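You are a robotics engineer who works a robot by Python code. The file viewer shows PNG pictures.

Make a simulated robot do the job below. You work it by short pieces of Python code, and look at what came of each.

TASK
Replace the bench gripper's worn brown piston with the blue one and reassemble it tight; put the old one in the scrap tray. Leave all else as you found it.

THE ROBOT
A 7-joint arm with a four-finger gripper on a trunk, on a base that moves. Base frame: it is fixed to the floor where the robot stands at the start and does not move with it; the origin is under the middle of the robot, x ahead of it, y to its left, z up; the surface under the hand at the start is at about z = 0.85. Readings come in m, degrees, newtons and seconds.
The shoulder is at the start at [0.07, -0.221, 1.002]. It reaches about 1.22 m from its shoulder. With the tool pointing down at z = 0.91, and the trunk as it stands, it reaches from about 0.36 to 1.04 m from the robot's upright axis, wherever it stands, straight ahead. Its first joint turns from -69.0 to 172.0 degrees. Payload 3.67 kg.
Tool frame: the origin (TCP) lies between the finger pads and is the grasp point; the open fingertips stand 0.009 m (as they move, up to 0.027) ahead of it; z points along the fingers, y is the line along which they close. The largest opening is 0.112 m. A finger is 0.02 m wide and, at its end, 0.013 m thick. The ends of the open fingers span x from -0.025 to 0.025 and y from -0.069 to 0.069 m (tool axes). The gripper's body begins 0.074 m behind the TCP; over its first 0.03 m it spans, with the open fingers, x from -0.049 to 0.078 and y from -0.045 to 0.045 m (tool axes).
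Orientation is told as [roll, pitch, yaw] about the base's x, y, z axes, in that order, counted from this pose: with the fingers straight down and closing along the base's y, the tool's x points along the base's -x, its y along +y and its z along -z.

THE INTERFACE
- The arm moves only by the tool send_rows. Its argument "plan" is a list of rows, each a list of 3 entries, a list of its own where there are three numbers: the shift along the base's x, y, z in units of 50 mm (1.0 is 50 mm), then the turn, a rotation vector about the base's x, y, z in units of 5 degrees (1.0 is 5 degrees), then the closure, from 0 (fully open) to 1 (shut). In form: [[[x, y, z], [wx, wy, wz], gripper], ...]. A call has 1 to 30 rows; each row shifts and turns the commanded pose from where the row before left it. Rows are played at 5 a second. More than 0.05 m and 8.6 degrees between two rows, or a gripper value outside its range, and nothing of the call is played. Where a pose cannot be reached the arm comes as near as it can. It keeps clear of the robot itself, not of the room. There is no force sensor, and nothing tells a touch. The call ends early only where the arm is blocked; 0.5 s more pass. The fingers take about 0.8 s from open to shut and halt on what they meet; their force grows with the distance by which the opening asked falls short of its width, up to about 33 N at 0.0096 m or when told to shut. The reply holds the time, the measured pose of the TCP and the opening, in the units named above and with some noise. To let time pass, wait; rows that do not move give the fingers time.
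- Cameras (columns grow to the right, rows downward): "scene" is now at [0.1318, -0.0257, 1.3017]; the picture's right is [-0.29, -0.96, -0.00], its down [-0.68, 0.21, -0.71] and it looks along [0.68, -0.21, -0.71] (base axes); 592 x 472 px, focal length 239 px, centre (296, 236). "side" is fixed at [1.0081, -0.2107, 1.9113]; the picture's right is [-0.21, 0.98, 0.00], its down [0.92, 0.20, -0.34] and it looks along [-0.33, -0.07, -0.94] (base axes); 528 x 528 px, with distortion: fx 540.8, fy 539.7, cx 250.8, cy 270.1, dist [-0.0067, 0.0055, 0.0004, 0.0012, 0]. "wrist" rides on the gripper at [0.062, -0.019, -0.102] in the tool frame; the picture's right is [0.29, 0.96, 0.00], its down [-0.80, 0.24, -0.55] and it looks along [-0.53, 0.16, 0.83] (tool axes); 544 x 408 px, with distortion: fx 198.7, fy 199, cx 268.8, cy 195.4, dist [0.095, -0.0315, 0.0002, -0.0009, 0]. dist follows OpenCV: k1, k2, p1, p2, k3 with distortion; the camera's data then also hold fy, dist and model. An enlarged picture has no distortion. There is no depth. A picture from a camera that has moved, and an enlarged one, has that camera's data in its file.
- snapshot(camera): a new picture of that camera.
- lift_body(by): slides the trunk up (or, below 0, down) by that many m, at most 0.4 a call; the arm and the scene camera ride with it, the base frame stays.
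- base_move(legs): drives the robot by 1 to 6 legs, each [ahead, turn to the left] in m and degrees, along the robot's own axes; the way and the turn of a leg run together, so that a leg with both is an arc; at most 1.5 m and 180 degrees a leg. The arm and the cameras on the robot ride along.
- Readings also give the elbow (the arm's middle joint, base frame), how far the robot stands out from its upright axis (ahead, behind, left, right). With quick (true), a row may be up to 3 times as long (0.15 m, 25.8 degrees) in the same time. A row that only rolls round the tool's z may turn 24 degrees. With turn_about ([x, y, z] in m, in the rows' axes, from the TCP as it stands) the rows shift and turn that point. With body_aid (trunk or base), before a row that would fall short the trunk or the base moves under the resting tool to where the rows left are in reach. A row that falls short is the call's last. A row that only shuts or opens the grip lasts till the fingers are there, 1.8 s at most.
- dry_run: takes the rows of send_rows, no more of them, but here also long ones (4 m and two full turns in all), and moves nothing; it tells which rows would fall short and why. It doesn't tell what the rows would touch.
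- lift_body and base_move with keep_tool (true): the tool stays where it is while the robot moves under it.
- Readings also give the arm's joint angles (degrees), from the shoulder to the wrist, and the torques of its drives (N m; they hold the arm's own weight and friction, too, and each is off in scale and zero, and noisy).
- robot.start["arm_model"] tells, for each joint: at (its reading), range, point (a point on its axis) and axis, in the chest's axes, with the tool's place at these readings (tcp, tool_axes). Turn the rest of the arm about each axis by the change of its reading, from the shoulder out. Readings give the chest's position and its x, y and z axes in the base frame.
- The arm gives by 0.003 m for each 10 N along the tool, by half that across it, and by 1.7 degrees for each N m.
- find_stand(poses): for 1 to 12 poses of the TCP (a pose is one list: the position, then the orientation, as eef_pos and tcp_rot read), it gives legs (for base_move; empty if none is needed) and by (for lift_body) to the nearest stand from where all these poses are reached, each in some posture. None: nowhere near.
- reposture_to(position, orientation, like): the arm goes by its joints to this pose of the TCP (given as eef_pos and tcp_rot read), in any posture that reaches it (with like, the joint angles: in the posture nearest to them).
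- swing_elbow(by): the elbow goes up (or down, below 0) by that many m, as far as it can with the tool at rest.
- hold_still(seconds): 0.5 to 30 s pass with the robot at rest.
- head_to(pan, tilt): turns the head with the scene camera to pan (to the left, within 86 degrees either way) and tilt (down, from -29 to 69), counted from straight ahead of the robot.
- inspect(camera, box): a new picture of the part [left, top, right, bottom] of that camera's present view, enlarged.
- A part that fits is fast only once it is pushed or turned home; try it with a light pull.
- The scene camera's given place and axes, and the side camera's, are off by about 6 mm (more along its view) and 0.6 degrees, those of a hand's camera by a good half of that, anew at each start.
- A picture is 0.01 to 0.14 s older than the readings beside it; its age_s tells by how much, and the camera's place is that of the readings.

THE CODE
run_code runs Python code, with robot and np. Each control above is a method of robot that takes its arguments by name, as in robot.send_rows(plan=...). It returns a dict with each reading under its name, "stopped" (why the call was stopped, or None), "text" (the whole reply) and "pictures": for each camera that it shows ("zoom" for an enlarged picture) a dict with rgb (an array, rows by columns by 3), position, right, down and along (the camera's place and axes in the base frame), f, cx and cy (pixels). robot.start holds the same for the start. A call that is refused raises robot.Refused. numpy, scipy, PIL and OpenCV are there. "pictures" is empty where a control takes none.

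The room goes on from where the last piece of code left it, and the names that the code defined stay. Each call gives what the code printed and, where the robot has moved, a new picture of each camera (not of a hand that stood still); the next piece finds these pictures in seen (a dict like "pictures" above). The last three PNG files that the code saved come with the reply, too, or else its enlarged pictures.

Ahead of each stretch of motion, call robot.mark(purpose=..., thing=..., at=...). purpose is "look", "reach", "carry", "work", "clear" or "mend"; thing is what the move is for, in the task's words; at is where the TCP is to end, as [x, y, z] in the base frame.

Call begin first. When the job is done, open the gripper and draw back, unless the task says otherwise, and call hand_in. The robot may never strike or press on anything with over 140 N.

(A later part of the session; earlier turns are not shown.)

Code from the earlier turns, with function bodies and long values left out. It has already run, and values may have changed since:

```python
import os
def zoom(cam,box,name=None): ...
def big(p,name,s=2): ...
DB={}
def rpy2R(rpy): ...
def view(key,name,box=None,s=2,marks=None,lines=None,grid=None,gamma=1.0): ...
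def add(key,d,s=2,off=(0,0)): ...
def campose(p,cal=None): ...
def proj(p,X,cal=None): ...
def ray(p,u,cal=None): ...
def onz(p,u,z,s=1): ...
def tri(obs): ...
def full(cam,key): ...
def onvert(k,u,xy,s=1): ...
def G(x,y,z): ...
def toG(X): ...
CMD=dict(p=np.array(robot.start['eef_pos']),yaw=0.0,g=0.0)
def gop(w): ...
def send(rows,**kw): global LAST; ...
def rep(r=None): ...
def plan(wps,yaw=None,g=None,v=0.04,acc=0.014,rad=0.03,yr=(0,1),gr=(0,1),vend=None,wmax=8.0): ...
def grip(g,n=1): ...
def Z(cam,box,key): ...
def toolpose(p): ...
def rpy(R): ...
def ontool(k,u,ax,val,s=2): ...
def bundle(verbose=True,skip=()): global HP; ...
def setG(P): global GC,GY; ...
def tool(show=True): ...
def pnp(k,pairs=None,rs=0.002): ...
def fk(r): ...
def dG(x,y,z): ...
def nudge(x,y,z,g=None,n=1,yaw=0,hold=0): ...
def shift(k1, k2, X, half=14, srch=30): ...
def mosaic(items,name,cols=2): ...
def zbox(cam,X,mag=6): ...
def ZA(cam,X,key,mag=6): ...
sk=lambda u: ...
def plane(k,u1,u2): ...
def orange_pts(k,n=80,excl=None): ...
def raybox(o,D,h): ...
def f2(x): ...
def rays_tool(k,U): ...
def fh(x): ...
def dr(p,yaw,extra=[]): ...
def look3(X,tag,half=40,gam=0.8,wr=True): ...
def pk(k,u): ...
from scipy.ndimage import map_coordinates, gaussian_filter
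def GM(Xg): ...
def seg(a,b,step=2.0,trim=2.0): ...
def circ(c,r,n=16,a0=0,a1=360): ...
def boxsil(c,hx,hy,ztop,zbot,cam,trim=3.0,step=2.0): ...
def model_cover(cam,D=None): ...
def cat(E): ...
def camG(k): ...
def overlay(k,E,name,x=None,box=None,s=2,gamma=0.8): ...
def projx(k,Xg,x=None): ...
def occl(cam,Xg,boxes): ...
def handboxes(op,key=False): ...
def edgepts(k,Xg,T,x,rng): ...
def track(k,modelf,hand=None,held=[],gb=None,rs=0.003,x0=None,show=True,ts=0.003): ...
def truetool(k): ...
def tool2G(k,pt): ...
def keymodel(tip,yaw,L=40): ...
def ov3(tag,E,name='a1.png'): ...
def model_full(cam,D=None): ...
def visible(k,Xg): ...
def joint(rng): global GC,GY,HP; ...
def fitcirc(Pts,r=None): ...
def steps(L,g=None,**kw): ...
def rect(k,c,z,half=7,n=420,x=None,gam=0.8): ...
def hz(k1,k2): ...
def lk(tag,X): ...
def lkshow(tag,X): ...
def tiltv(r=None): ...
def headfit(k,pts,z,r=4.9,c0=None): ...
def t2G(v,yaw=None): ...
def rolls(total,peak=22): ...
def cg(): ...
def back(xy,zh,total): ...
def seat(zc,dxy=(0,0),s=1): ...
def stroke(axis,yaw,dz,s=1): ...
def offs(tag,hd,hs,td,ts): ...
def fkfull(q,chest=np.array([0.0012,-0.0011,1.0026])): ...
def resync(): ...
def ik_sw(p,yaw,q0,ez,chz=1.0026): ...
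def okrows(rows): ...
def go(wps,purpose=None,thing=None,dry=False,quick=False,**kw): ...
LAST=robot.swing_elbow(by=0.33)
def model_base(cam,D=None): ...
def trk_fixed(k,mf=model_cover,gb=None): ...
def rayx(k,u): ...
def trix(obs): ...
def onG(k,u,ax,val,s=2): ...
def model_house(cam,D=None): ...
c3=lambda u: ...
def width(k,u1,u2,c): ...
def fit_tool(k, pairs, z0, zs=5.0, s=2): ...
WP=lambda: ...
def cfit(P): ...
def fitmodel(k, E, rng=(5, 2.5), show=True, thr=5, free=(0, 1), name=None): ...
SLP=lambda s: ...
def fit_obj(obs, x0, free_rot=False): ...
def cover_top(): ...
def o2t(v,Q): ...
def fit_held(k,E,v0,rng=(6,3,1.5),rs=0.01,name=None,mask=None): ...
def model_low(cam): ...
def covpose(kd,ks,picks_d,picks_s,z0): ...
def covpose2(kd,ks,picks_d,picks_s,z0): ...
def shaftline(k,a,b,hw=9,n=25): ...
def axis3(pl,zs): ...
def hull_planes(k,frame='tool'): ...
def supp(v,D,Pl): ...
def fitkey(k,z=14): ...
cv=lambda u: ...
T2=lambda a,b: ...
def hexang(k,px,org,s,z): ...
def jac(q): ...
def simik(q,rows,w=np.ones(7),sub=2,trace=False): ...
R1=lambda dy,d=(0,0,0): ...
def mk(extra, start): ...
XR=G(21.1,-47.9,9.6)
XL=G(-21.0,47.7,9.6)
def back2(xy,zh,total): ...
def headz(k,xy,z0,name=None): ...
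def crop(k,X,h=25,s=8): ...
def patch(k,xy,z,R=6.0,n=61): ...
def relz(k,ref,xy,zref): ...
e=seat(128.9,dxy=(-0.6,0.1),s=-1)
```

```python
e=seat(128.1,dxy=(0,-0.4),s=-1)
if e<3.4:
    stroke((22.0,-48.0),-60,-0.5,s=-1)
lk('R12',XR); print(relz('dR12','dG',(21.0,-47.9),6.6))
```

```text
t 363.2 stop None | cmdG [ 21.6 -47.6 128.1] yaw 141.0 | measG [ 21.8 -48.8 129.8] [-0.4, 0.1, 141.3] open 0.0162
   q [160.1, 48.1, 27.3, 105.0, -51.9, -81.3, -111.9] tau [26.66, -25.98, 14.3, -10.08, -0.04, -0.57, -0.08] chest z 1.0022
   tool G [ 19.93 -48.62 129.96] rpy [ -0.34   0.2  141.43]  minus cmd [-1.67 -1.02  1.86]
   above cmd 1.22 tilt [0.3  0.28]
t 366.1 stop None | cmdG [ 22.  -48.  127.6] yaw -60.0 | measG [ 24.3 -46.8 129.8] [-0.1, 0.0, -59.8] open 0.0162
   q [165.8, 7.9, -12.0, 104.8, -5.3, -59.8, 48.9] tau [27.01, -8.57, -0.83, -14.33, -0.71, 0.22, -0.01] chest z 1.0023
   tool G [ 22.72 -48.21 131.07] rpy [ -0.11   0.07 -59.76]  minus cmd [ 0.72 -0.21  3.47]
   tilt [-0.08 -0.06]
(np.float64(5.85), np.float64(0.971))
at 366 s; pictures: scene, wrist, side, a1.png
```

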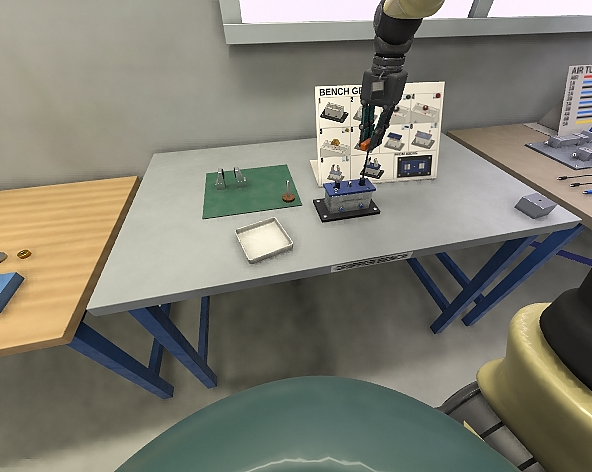

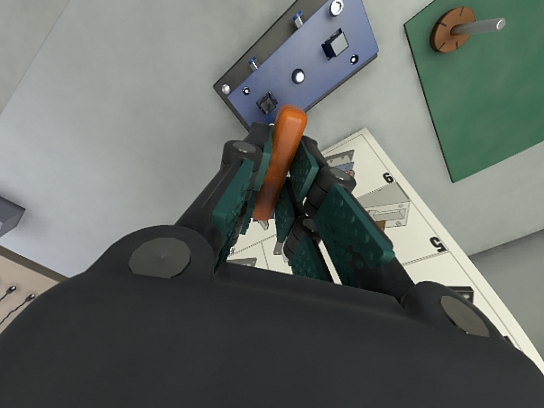

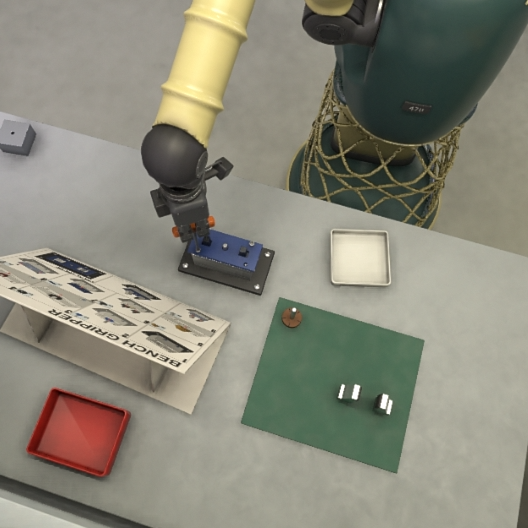

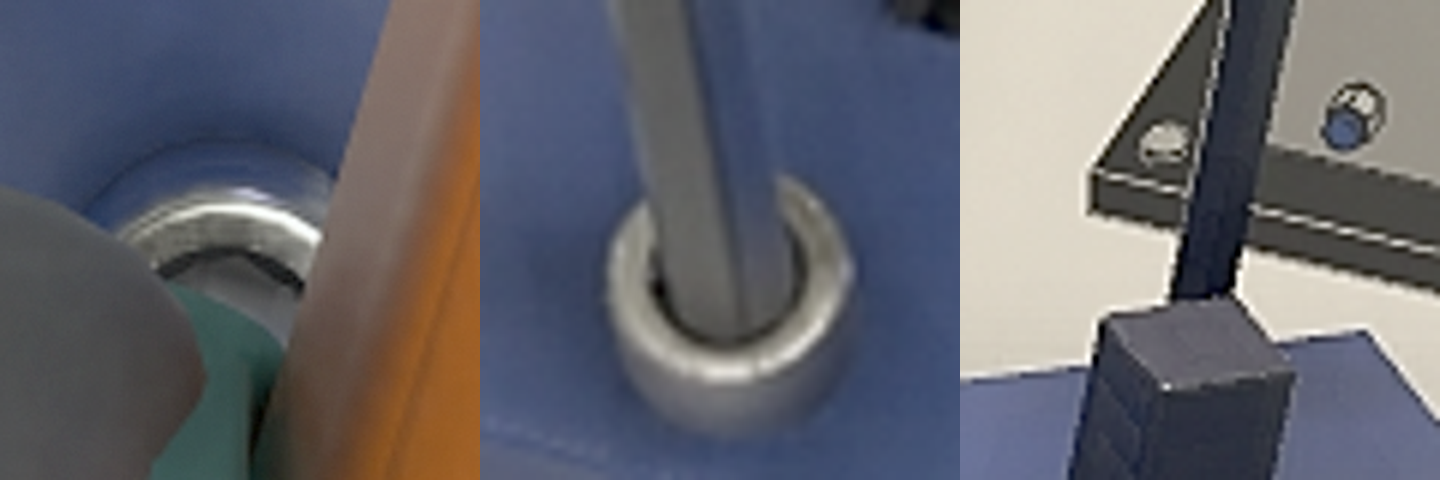

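```python
def snug(nmax=12,st=6,lim=0.35):
    for i in range(nmax):
        r=send([[[0,0,0],[0,0,-st/5],1.0]])
        lag=(r['tcp_rot'][2]-CMD['yaw']+180)%360-180
        print(r['t'],round(CMD['yaw']),'lag',round(lag,1),'tau7',r['joint torques'][6],'open',r['opening'],'z',round(toG(r['eef_pos'])[2],1),r['stopped'])
        if abs(r['joint torques'][6])>lim or lag>1.5 or r['opening']>0.0175 or r['stopped']: return True
    return False
snug()
lk('R13',XR); print(relz('dR13','dG',(21.0,-47.9),6.6))
```

```text
366.6 -66 lag 0.3 tau7 0.02 open 0.0162 z 129.8 None
367.2 -72 lag 0.2 tau7 -0.04 open 0.0162 z 129.7 None
367.9 -78 lag 0.6 tau7 -0.06 open 0.0162 z 129.7 None
368.5 -84 lag 0.4 tau7 -0.01 open 0.0162 z 129.7 None
369.0 -90 lag 0.4 tau7 0.0 open 0.0162 z 129.8 None
369.6 -96 lag 0.6 tau7 0.0 open 0.0162 z 129.4 None
370.2 -102 lag 0.8 tau7 0.01 open 0.0162 z 129.4 None
370.8 -108 lag 0.8 tau7 0.2 open 0.0162 z 129.8 None
371.4 -114 lag 0.8 tau7 0.21 open 0.0162 z 131.1 None
371.9 -120 lag 1.0 tau7 0.22 open 0.0162 z 131.1 None
372.6 -126 lag 1.2 tau7 0.41 open 0.0164 z 131.1 None
(np.float64(5.8), np.float64(0.972))
at 373 s; pictures: scene, wrist, side, a1.png
```

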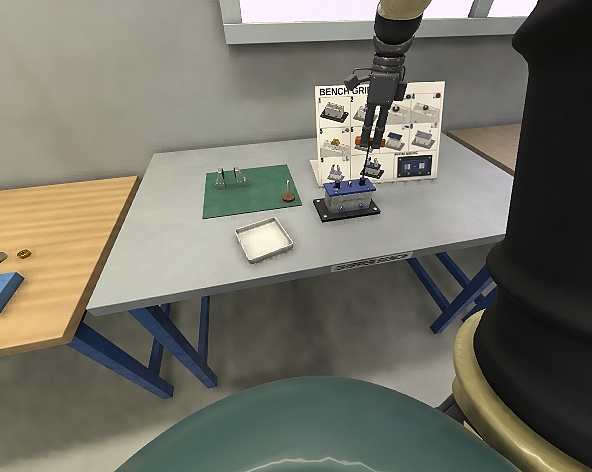

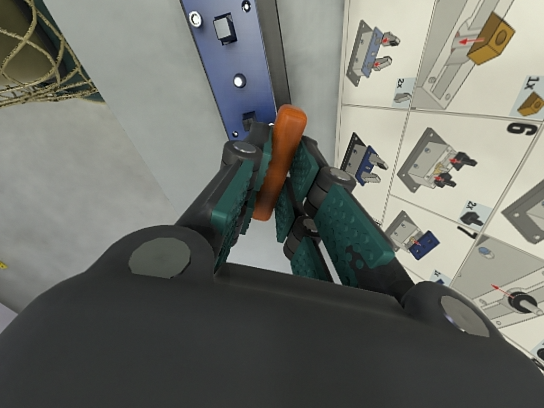

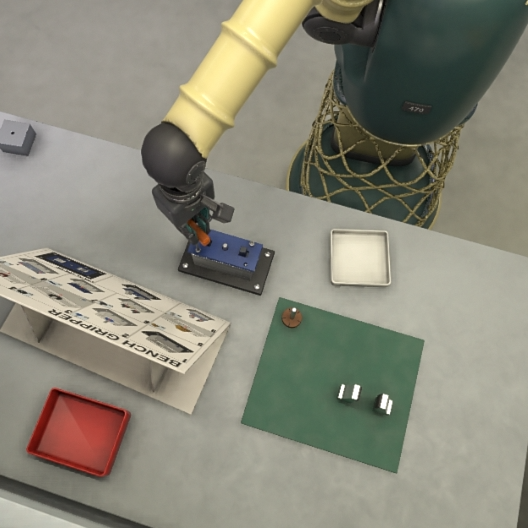

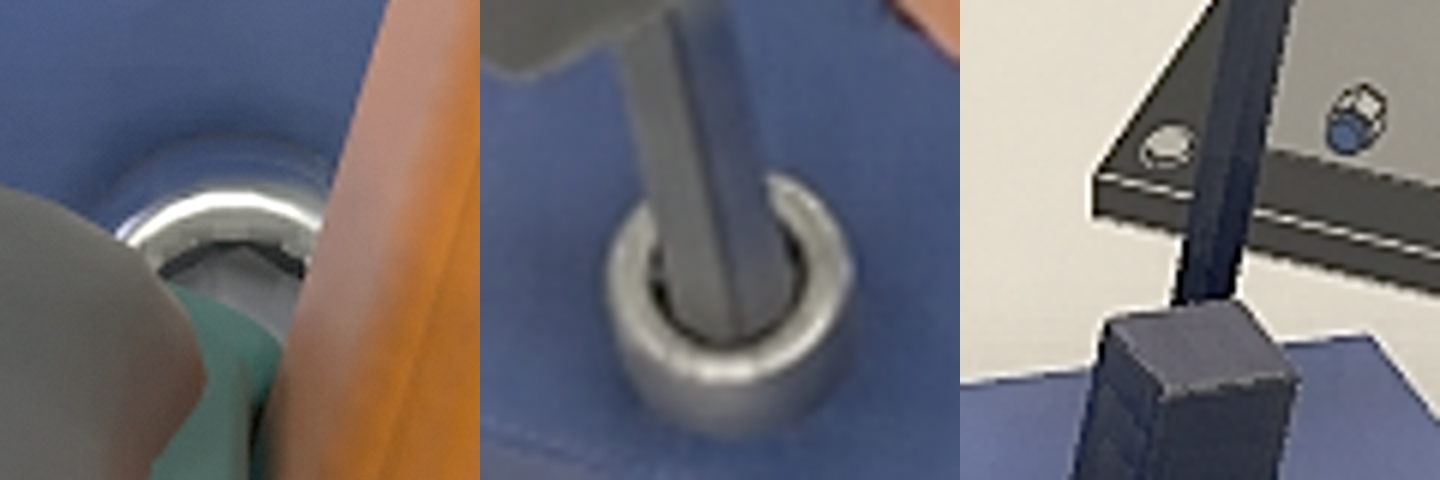

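```python
def snug2(nmax=8,st=4,lim=0.9):
    for i in range(nmax):
        r=send([[[0,0,0],[0,0,-st/5],1.0]])
        lag=(r['tcp_rot'][2]-CMD['yaw']+180)%360-180
        print(r['t'],round(CMD['yaw']),'lag',round(lag,1),'tau',r['joint torques'],'open',r['opening'],'z',round(toG(r['eef_pos'])[2],1),r['stopped'])
        if abs(r['joint torques'][6])>lim or lag>3 or r['opening']>0.0175 or r['stopped']: return True
    return False
snug2(5)
lk('R14',XR); print(relz('dR14','dG',(21.0,-47.9),6.6))
Z('wrist',[190,30,390,260],'wk15'); fitkey('wk15',21); view('wk15','a2.png',s=2,gamma=0.8)
```

```text
373.3 -130 lag 1.3 tau [29.82, -3.75, -6.9, -15.97, -0.24, 0.5, 0.36] open 0.0164 z 131.1 None
373.9 -134 lag 1.3 tau [30.02, -2.39, -7.56, -14.59, -0.46, -0.09, 0.53] open 0.0164 z 131.1 None
374.4 -138 lag 1.6 tau [30.23, -1.9, -7.99, -15.32, -0.32, 0.48, 0.41] open 0.0164 z 131.1 None
375.0 -142 lag 1.5 tau [30.92, -2.57, -7.12, -14.93, 0.45, 0.21, 0.54] open 0.0164 z 131.1 None
375.5 -146 lag 1.7 tau [30.96, -1.64, -8.32, -15.23, 0.09, 0.35, 0.54] open 0.0164 z 131.1 None
(np.float64(5.8), np.float64(0.973))
wk15 [-0.19  0.6  21.15] [ 0.37  0.96 -0.84] tip x 1.69 med 0.06
at 376 s; pictures: scene, wrist, side, a1.png, a2.png
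```

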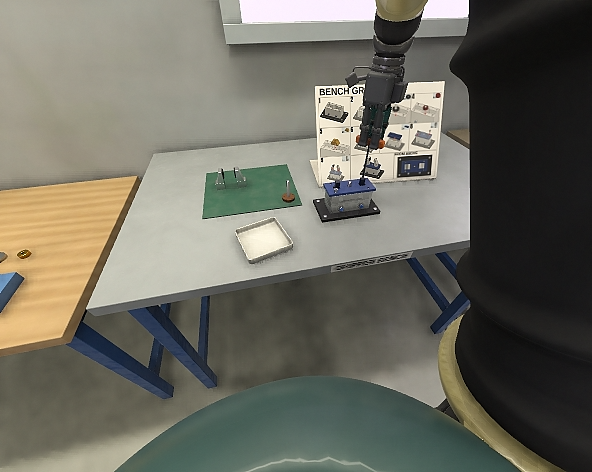

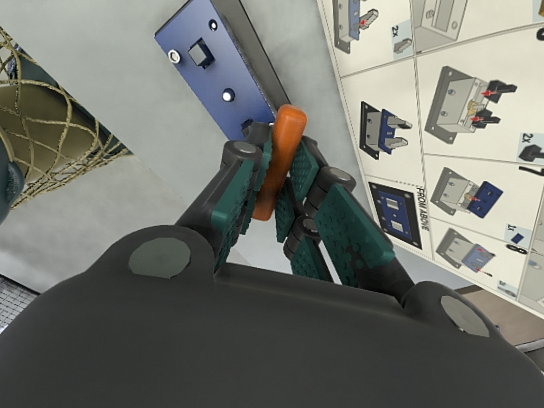

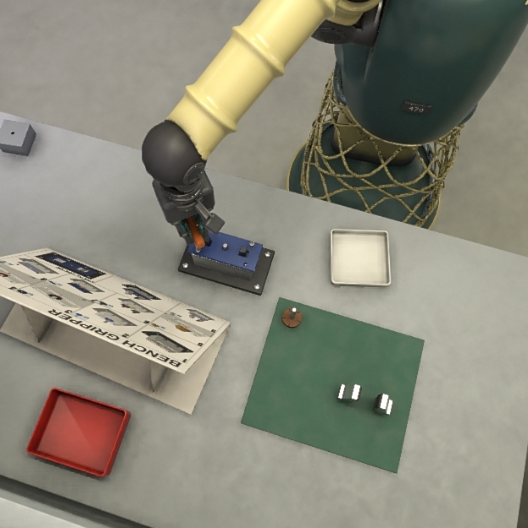

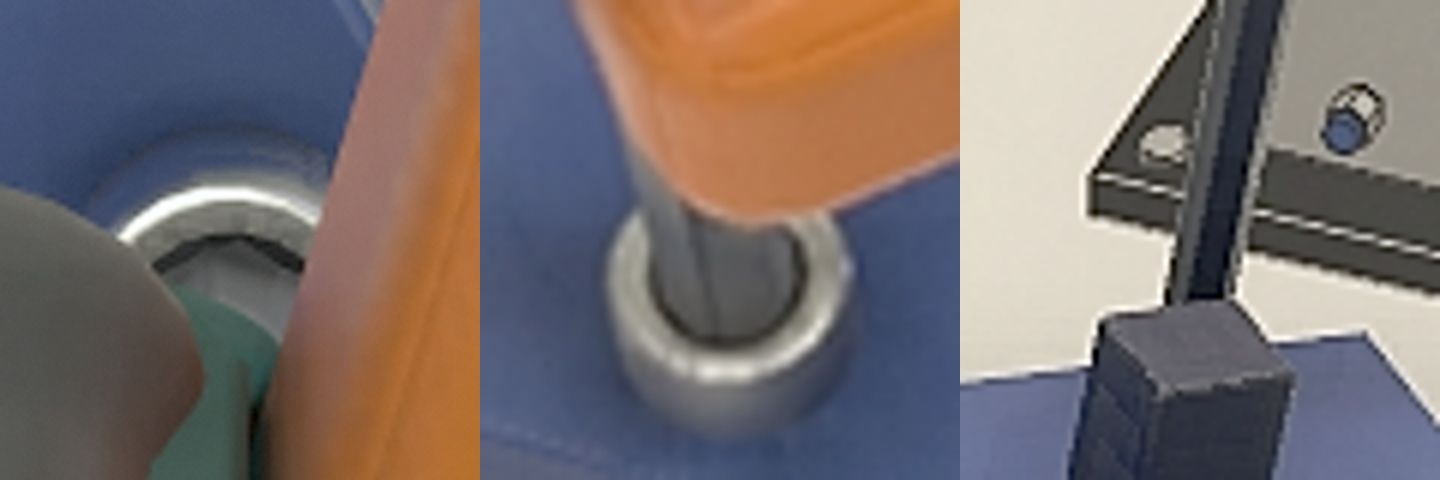

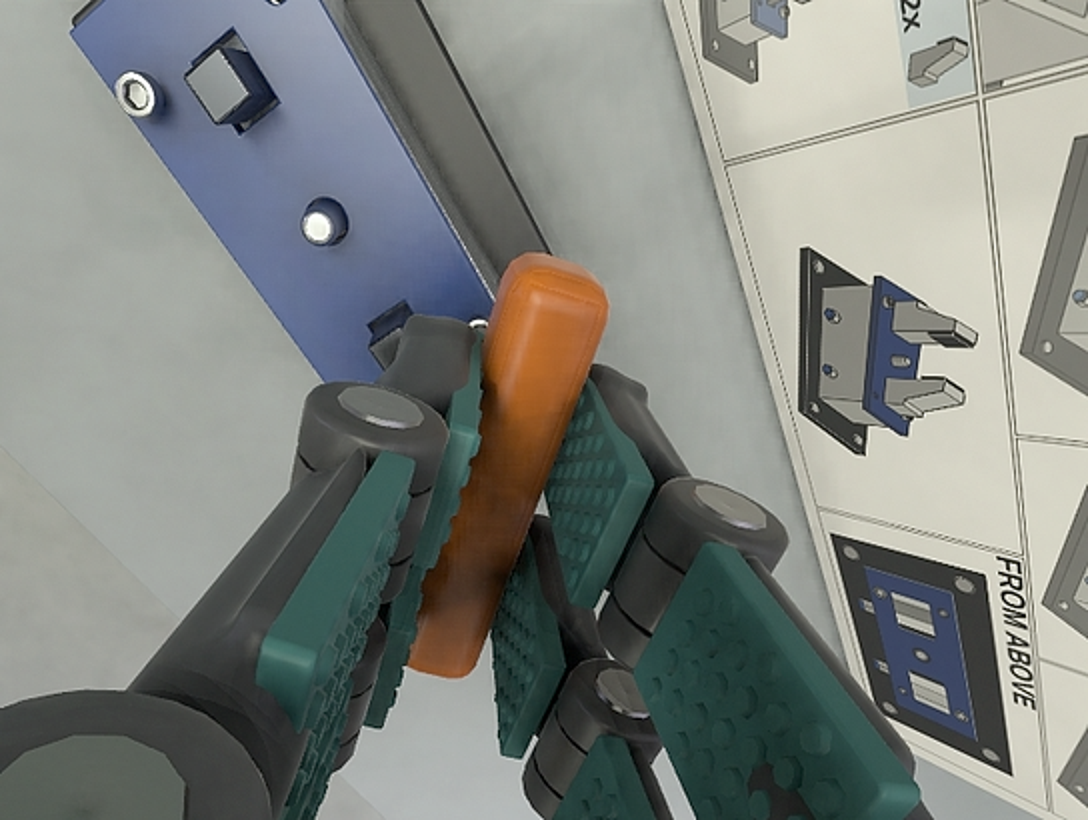

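```python
Z('scene',[380,125,446,180],'sboard'); view('sboard','a1.png',s=2,gamma=0.9)
Z('wrist',[430,40,544,200],'wboard'); view('wboard','a2.png',s=2,gamma=0.9)
```

```text
at 376 s; pictures: a1.png, a2.png
```

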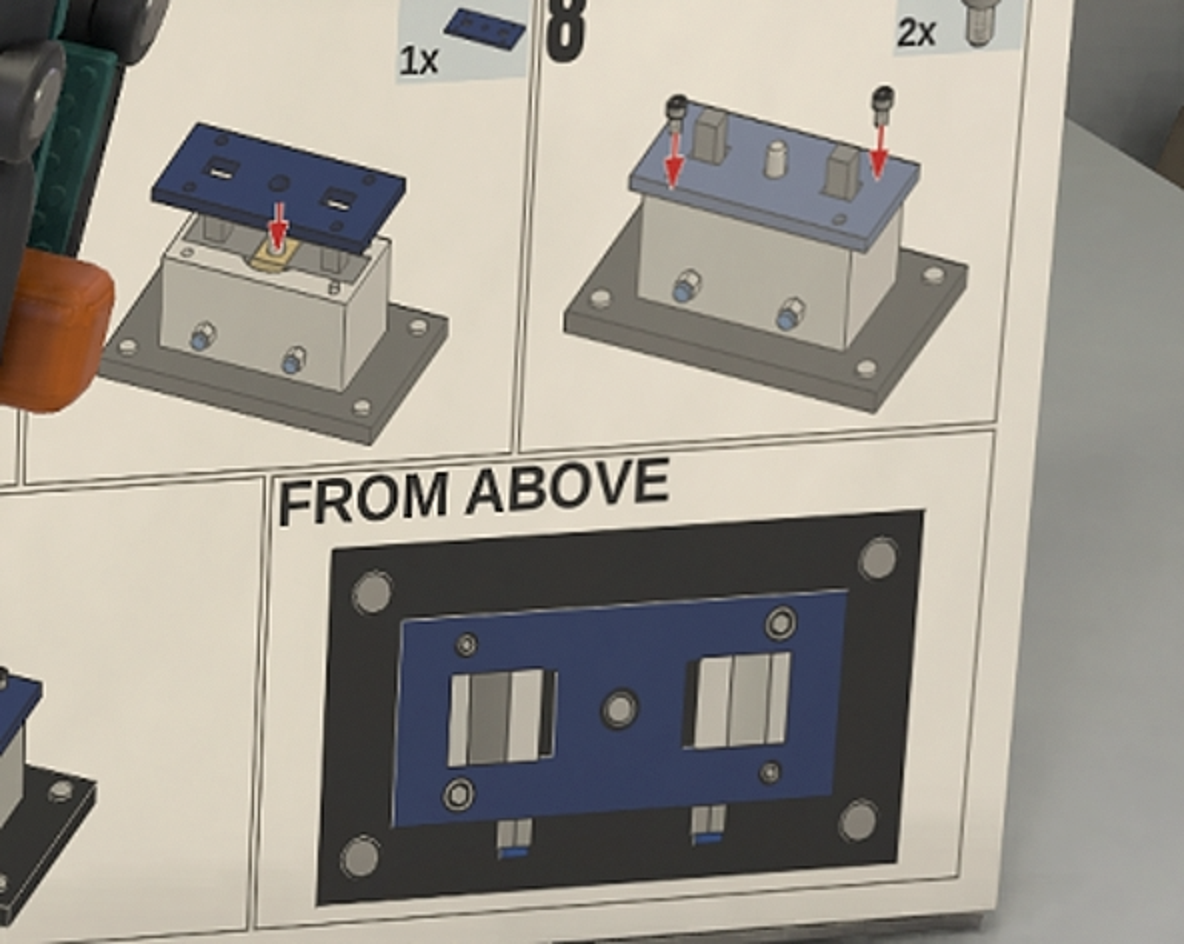

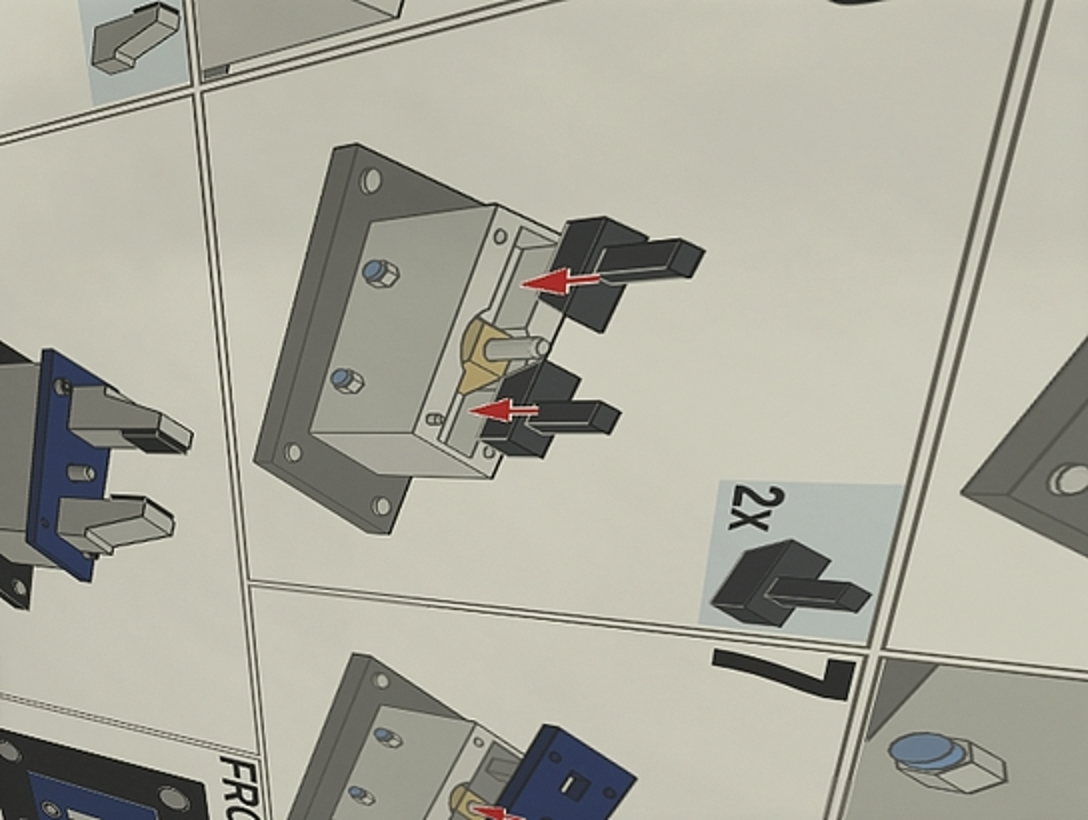

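```python
print(robot.dry_run(plan=[[[0,0,0],[0,0,-50/5],1.0]])['text'])
snug2(6,st=6,lim=0.9)
lk('R15',XR); print(LAST['joint angles'])
```

```text
every row is in reach
376.0 -152 lag 2.0 tau [31.37, -0.66, -8.72, -14.9, 0.3, 0.34, 0.51] open 0.0164 z 131.1 None
376.6 -158 lag 2.0 tau [31.54, -0.34, -10.22, -15.97, 0.17, 1.28, 0.74] open 0.0164 z 131.1 None
377.1 -164 lag 1.8 tau [30.69, 0.85, -10.44, -15.16, 0.07, 1.13, 0.79] open 0.0164 z 131.1 None
377.7 -170 lag 2.1 tau [31.61, -0.26, -10.3, -16.09, 0.17, 1.12, 0.84] open 0.0164 z 131.2 None
378.3 -176 lag 2.2 tau [31.61, 1.14, -11.76, -15.04, -0.29, 1.13, 0.97] open 0.0164 z 131.2 None
[156.6, -14.4, -33.5, 104.8, 27.0, -64.7, 133.8]
at 378 s; pictures: scene, wrist, side, a1.png
```

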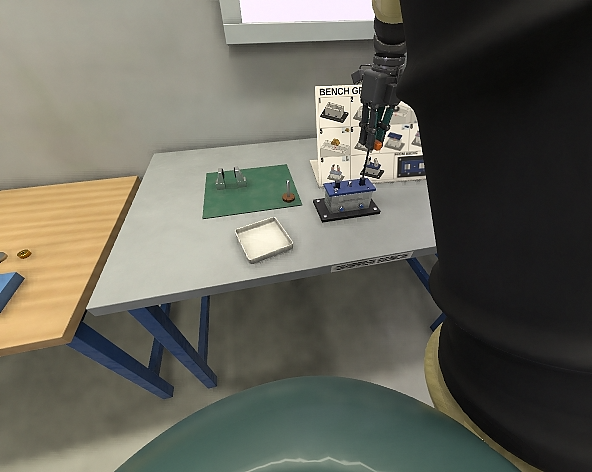

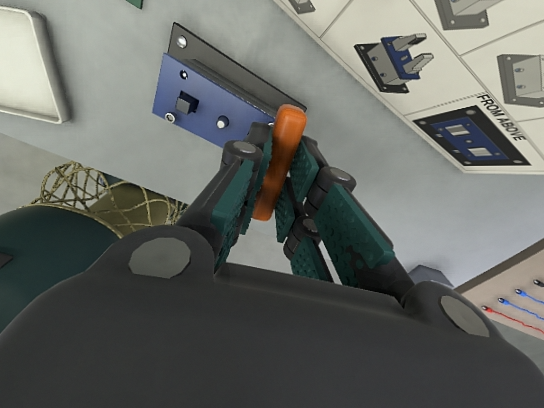

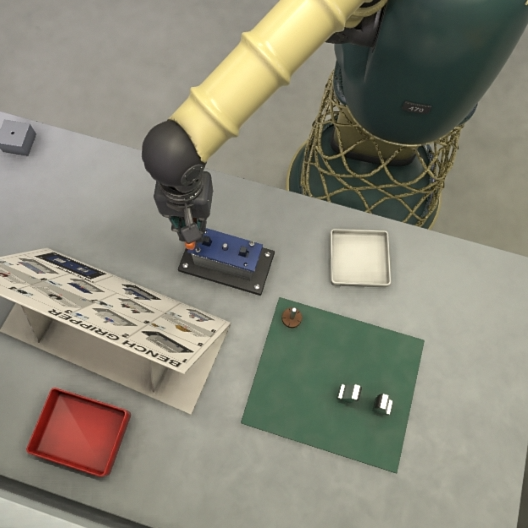

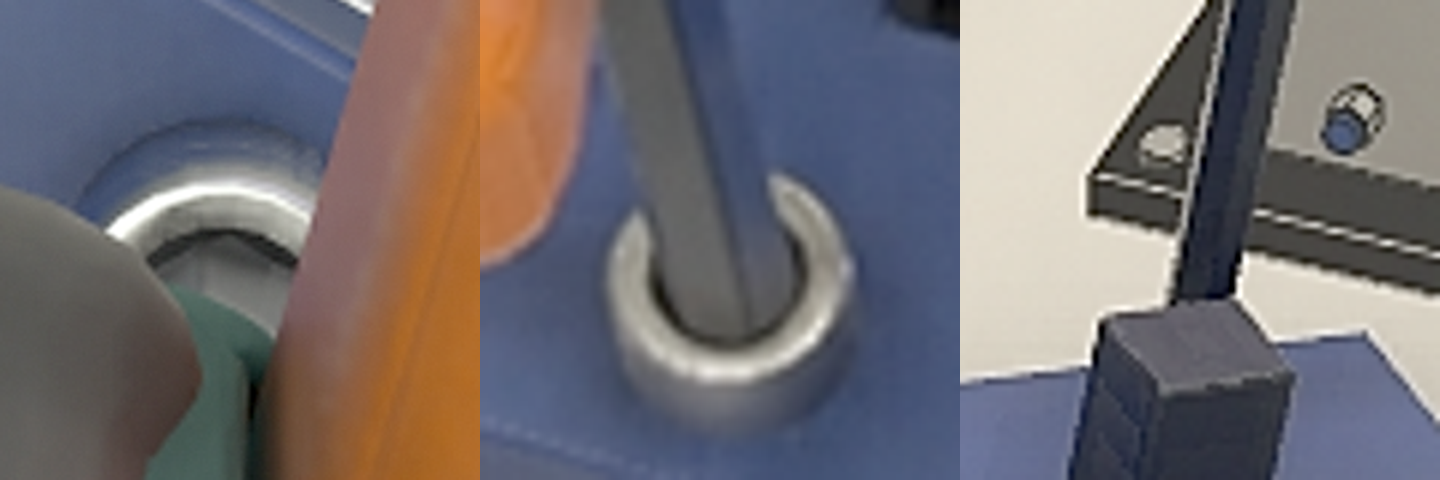

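```python
robot.mark(purpose='clear',thing='right cover screw',at=[float(v) for v in G(22,-48,140)])
steps([(0,0,0.5,2),(0,0,1,2)])
q1=LAST['joint angles']
c=cg()
for y0 in (158,):
    W=[G(c[0],c[1],160),G(-20.5,48.5,160),G(-20.5,48.5,139)]
    base=plan(W,v=0.02,acc=0.008,rad=0.012); print(len(base))
    T=simik(q1,R1(0,(0,0,30))+R1(y0-CMD['yaw'],(-42.5,96.5,0))+R1(0,(0,0,-21)),trace=True); print(np.round(T[-1]),np.round(simik(T[-1],R1(-306))),np.round(simik(T[-1],R1(-334))))
```

```text
t 379.1 stop None | cmdG [ 22.  -48.  129.1] yaw -172.0 | measG [ 24.  -47.5 129.9] [-0.1, -0.2, -171.7] open 0.016
   q [156.7, -14.0, -33.1, 104.6, 26.4, -64.8, 132.3] tau [32.52, -1.32, -9.34, -15.71, -0.2, 0.26, -0.03] chest z 1.0009
10
[ 169.   -4.  -11.  111.    7.  -59. -172.] [163. -22. -27. 111.  30. -66. 112.] [163. -22. -27. 111.  30. -66. 140.]
at 379 s; pictures: scene, wrist, side
```

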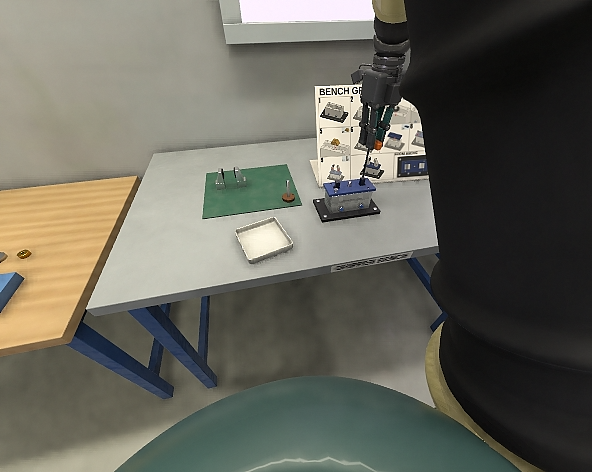

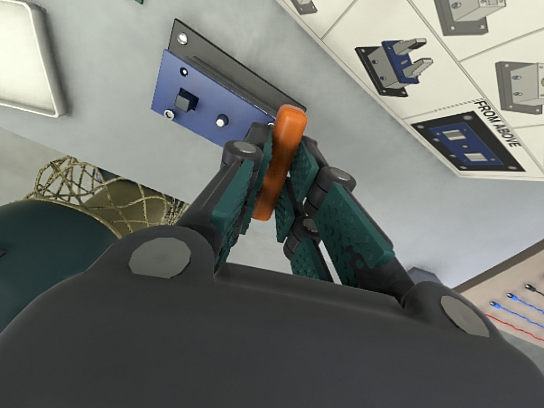

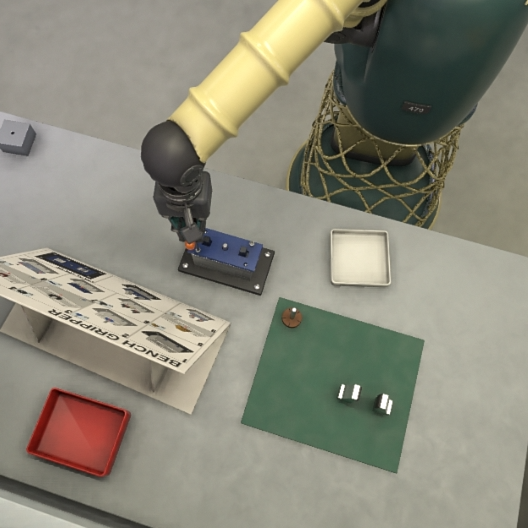

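```python
def simik2(q,rows,dz,**kw):
    return simik(q,rows,**kw)
qs=np.array(q1,float)
for lift in (0,0.04,0.08,0.12):
    # a lifted trunk is the same as a lower tool
    T=simik(qs,R1(0,(0,0,30-lift*1000))+R1(330,(-42.5,96.5,0))+R1(0,(0,0,-21)),trace=True)
    S=simik(T[-1],[[[0,0,0],[0,0,-334/5/10],1]]*10,trace=True)
    print(lift,'start',np.round(T[-1]),'J1max',round(S[:,0].max()),'end',np.round(S[-1]))
for lift in (0,0.08,0.15):
    for tx_,ty_ in ((1.02,-0.52),):
        q,err,el=ik_sw(np.array([tx_,ty_,0.94]),-95,np.array([125,15,-10,60,-20,-70,90.]),15,chz=1.0026+lift); p,R,pts=fkfull(q,np.array([0.0012,-0.0011,1.0026+lift]))
        print(lift,np.round(q),round(err,3),'elbow',np.round(pts[3],3),'wrist',np.round(pts[5],3))
```

```text
0 start [ 169.   -4.  -11.  111.    7.  -59. -172.] J1max 167 end [163. -22. -27. 111.  30. -66. 140.]
0.04 start [ 154.   48.   38.  114.  -54.  -80. -115.] J1max 168 end [161. -22. -27. 114.  32. -62. 139.]
0.08 start [ 152.   48.   36.  116.  -56.  -76. -114.] J1max 166 end [159. -22. -25. 116.  33. -57. 138.]
0.12 start [ 150.   48.   34.  118.  -59.  -72. -113.] J1max 163 end [156. -20. -24. 118.  35. -53. 137.]
0 [103.  15. -34.   8.  30. -95.  75.] 2.829 elbow [ 0.562 -0.376  1.085] wrist [ 1.016 -0.519  1.161]
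0.08 [104.  15. -16.  20.  12. -84.  75.] 0.0 elbow [ 0.564 -0.366  1.172] wrist [ 1.02  -0.52   1.162]
0.15 [102.  15. -14.  23.  11. -79.  75.] 0.0 elbow [ 0.568 -0.365  1.219] wrist [ 1.02  -0.52   1.162]
at 379 s; pictures: none, as the robot has not moved
```

```python
c=cg()
def wind_route(P1,y1,N=19,f0=0.45):
    # up out of the socket, wind the wrist, and move across in the later part of the winding
    p0=CMD['p']; rows=[]; tot=y1-CMD['yaw']
    w=np.array([0,0]+[min(1,(i+1)/2.5,(N-i-0.3)/2.5) for i in range(N)]+[0,0]); w=w/w.sum()*tot; M=len(w)
    t=np.arange(M+1)/M; sm=lambda x:(lambda u:u*u*(3-2*u))(np.clip(x,0,1))
    z=p0[2]+(G(0,0,162)[2]-p0[2])*sm(t/0.3)+(P1[2]-G(0,0,162)[2])*sm((t-0.8)/0.2)
    f=sm((t-f0)/(0.88-f0)); P=np.c_[p0[0]+(P1[0]-p0[0])*f,p0[1]+(P1[1]-p0[1])*f,z]
    return [[list(map(float,(P[i+1]-P[i])/0.05)),[0.,0.,float(w[i]/5)],1.0] for i in range(M)]
rows=wind_route(G(-20.3,48.3,139),158,N=17,f0=0.5); print(len(rows),max(r[1][2] for r in rows)*5)
T=simik(qs,rows,trace=True); print(np.round(T[:,0]),np.round(T[-1])); print(np.round(simik(T[-1],R1(60))),np.round(simik(T[-1],R1(-306))))
print(robot.dry_run(plan=rows)['text'])
print(robot.dry_run(plan=rows+R1(-306))['text']); print(robot.dry_run(plan=rows+R1(60))['text'])
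```

```text
21 21.767810026385224
[157. 157. 158. 161. 163. 165. 167. 168. 168. 169. 169. 168. 167. 166. 164. 162. 159. 157. 156. 156. 156.] [ 156.   47.   39.  111.  -51.  -83. -116.]
[ 138.   56.   64.  111.  -61.  -96. -168.] [170.  20.   8. 111. -23. -63. 163.]
every row is in reach
every row is in reach
every row is in reach
at 379 s; pictures: scene, wrist, side
```

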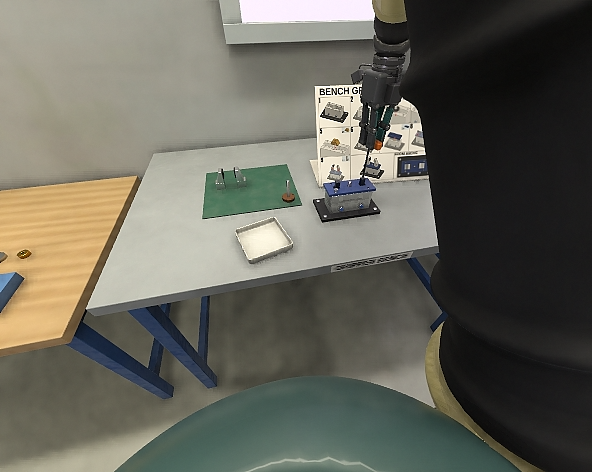

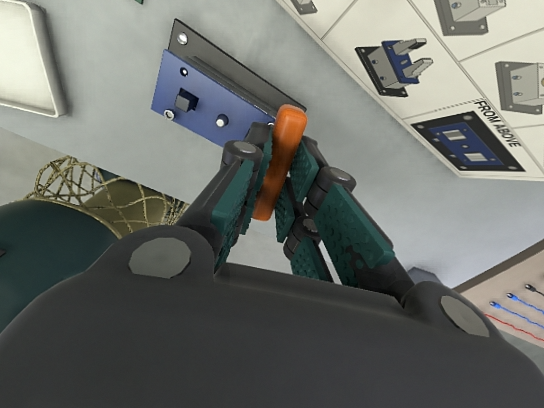

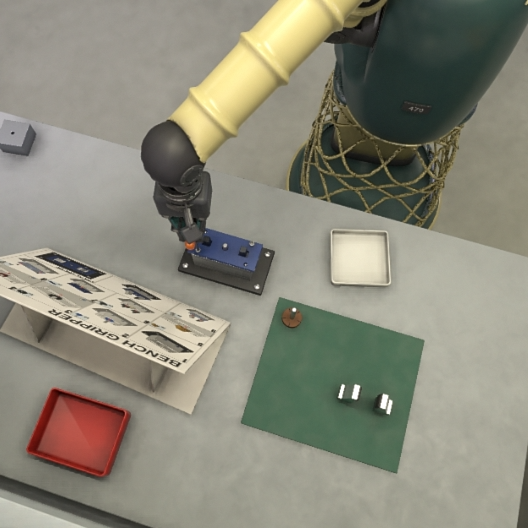

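```python
robot.mark(purpose='reach',thing='left cover screw',at=[float(v) for v in G(-20.3,48.3,139)])
rep(send(rows,quick=True))
lk('L1',XL); view('dL1','a2.png',s=2,gamma=0.8); view('sL1','a3.png',s=2,gamma=0.8)
```

```text
t 384.5 stop None | cmdG [-20.3  48.3 139. ] yaw 158.0 | measG [-18.7  47.2 139.7] [-0.1, -0.1, 158.1] open 0.016
   q [156.1, 47.3, 39.1, 111.2, -51.3, -82.9, -116.2] tau [26.63, -20.25, 13.84, -10.1, -0.08, 0.02, -0.08] chest z 1.0008
at 385 s; pictures: scene, wrist, side, a1.png, a2.png, a3.png
```

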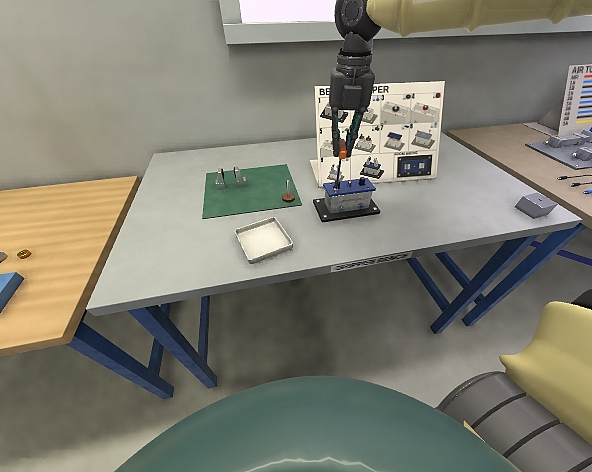

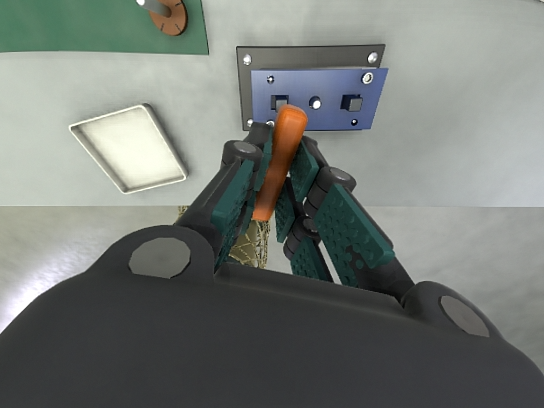

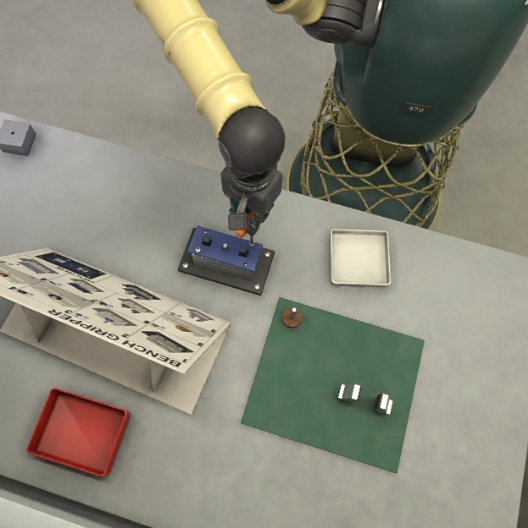

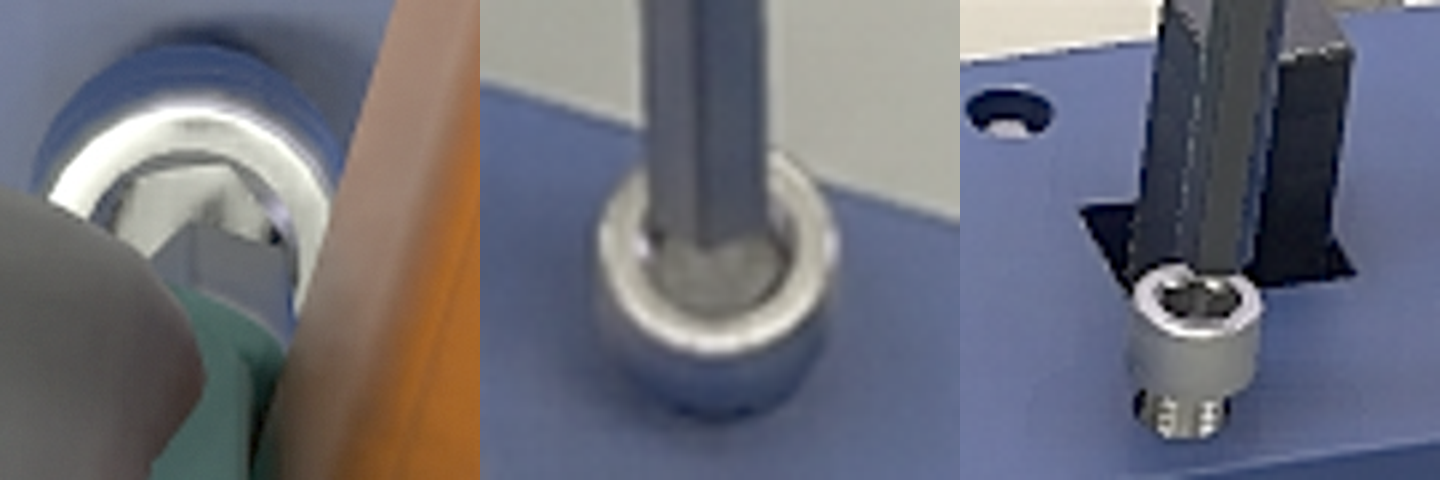

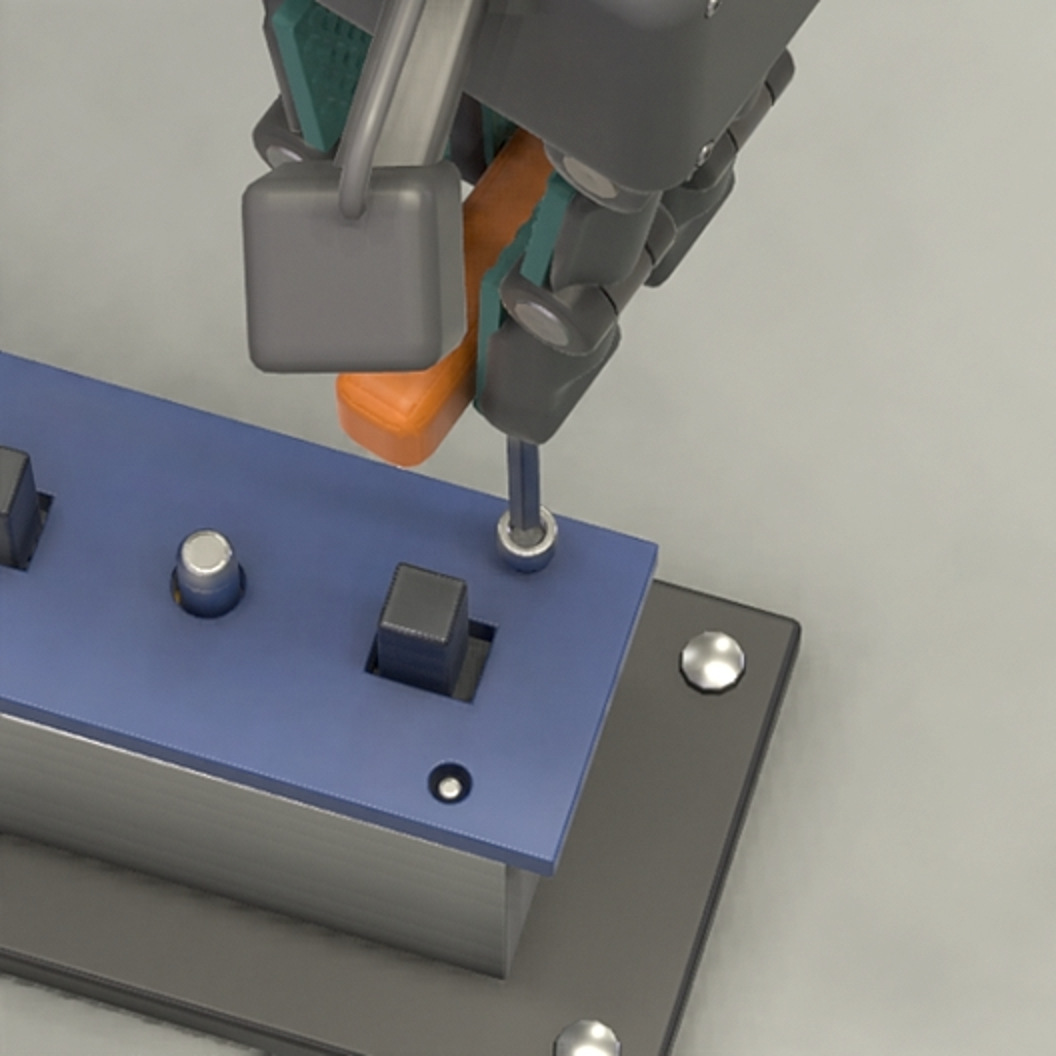

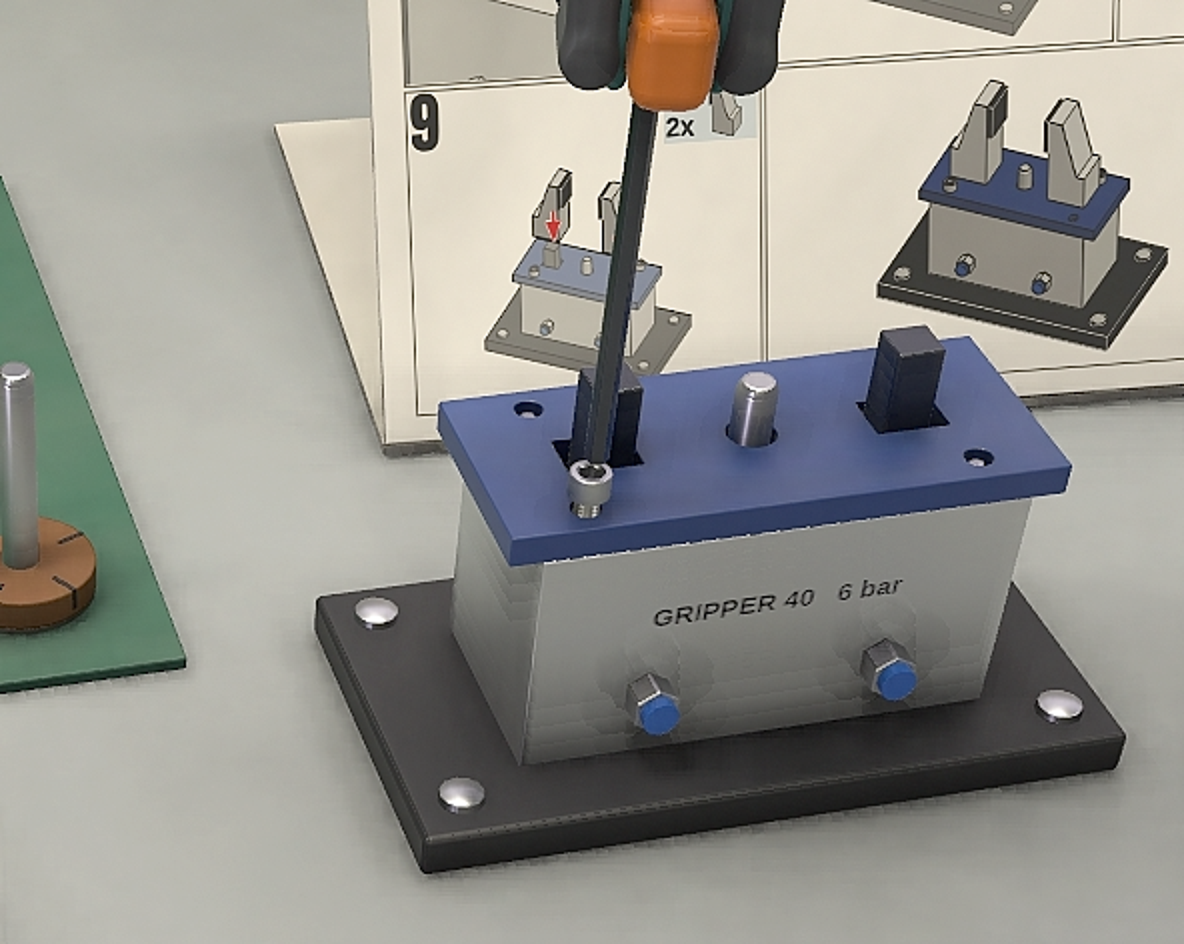

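```python
print(cg())
print(offs('L1',(718,240),(1196,297),(708,203),(1220,258)))
```

```text
[-20.3  48.3 139. ]
head [-20.9163  47.7732   9.8784] tip [-21.1445  46.8554  13.2497] move [ 0.2282  0.9178 -3.3713]
[ 0.2282  0.9178 -3.3713]
at 385 s; pictures: none, as the robot has not moved
```

```python
lkshow('L1',XL)
print(LAST['joint angles'],LAST['joint torques'],CMD)
```

```text
[156.1, 47.3, 39.1, 111.2, -51.3, -82.9, -116.2] [26.63, -20.25, 13.84, -10.1, -0.08, 0.02, -0.08] {'p': array([ 0.6204, -0.2872,  1.0688]), 'yaw': 157.99999999999997, 'g': 1.0}
at 385 s; pictures: a1.png
```

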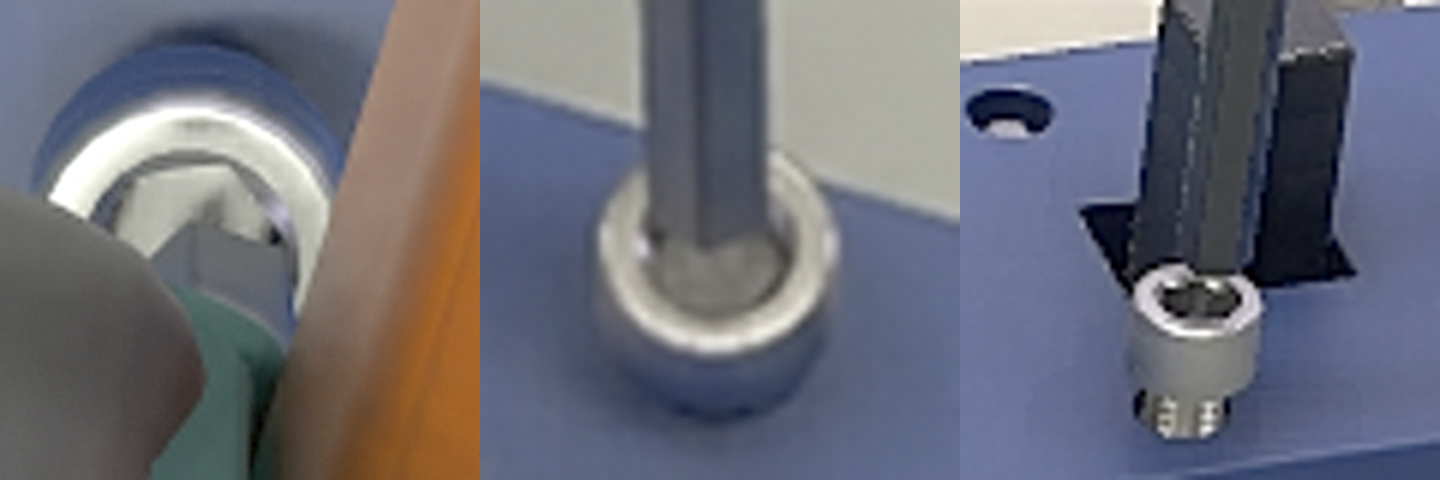

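```python
robot.mark(purpose='work',thing='left cover screw',at=[float(v) for v in G(-20.2,49.0,131)])
e=seat(131.0,(0.1,0.7),s=-1)
if e<3.2:
    d=np.array([-20.3,48.6])-cg()[:2]
    L=[(d[0]/2,d[1]/2,-.2,-6),(d[0]/2,d[1]/2,-.2,-8)]+rolls(-148-CMD['yaw']+14)
    rows=[[list(map(float,dG(*l[:3])/0.05)),[0.,0.,float(l[3]/5)],1.0] for l in L]
    if okrows(rows):
        stroke((-20.3,48.6),-148,-0.4,s=-1)
lk('L1b',XL)
```

```text
t 386.1 stop None | cmdG [-20.2  49.  131. ] yaw 143.0 | measG [-18.7  48.2 133. ] [0.1, -0.1, 143.6] open 0.016
   q [157.6, 45.4, 35.8, 111.5, -50.1, -80.5, -102.9] tau [23.47, -19.6, 11.28, -9.07, 0.1, 0.17, -0.02] chest z 1.0008
   tool G [-21.47  47.75 133.73] rpy [  0.1   -0.01 143.47]  minus cmd [-1.27 -1.25  2.73]
   above cmd 1.81 tilt [-0.14 -0.03]
t 389.9 stop None | cmdG [-20.3  48.6 130.6] yaw -148.0 | measG [-19.9  48.5 132.7] [0.0, -0.1, -147.9] open 0.016
   q [169.7, 18.7, 6.8, 111.6, -22.3, -61.9, 162.5] tau [21.3, -10.87, 4.34, -11.45, 0.01, 0.19, 0.02] chest z 1.0012
   tool G [-20.65  47.64 132.94] rpy [  -0.     -0.05 -147.91]  minus cmd [-0.35 -0.96  2.34]
   tilt [-0.08 -0.06]
at 390 s; pictures: scene, wrist, side, a1.png
```

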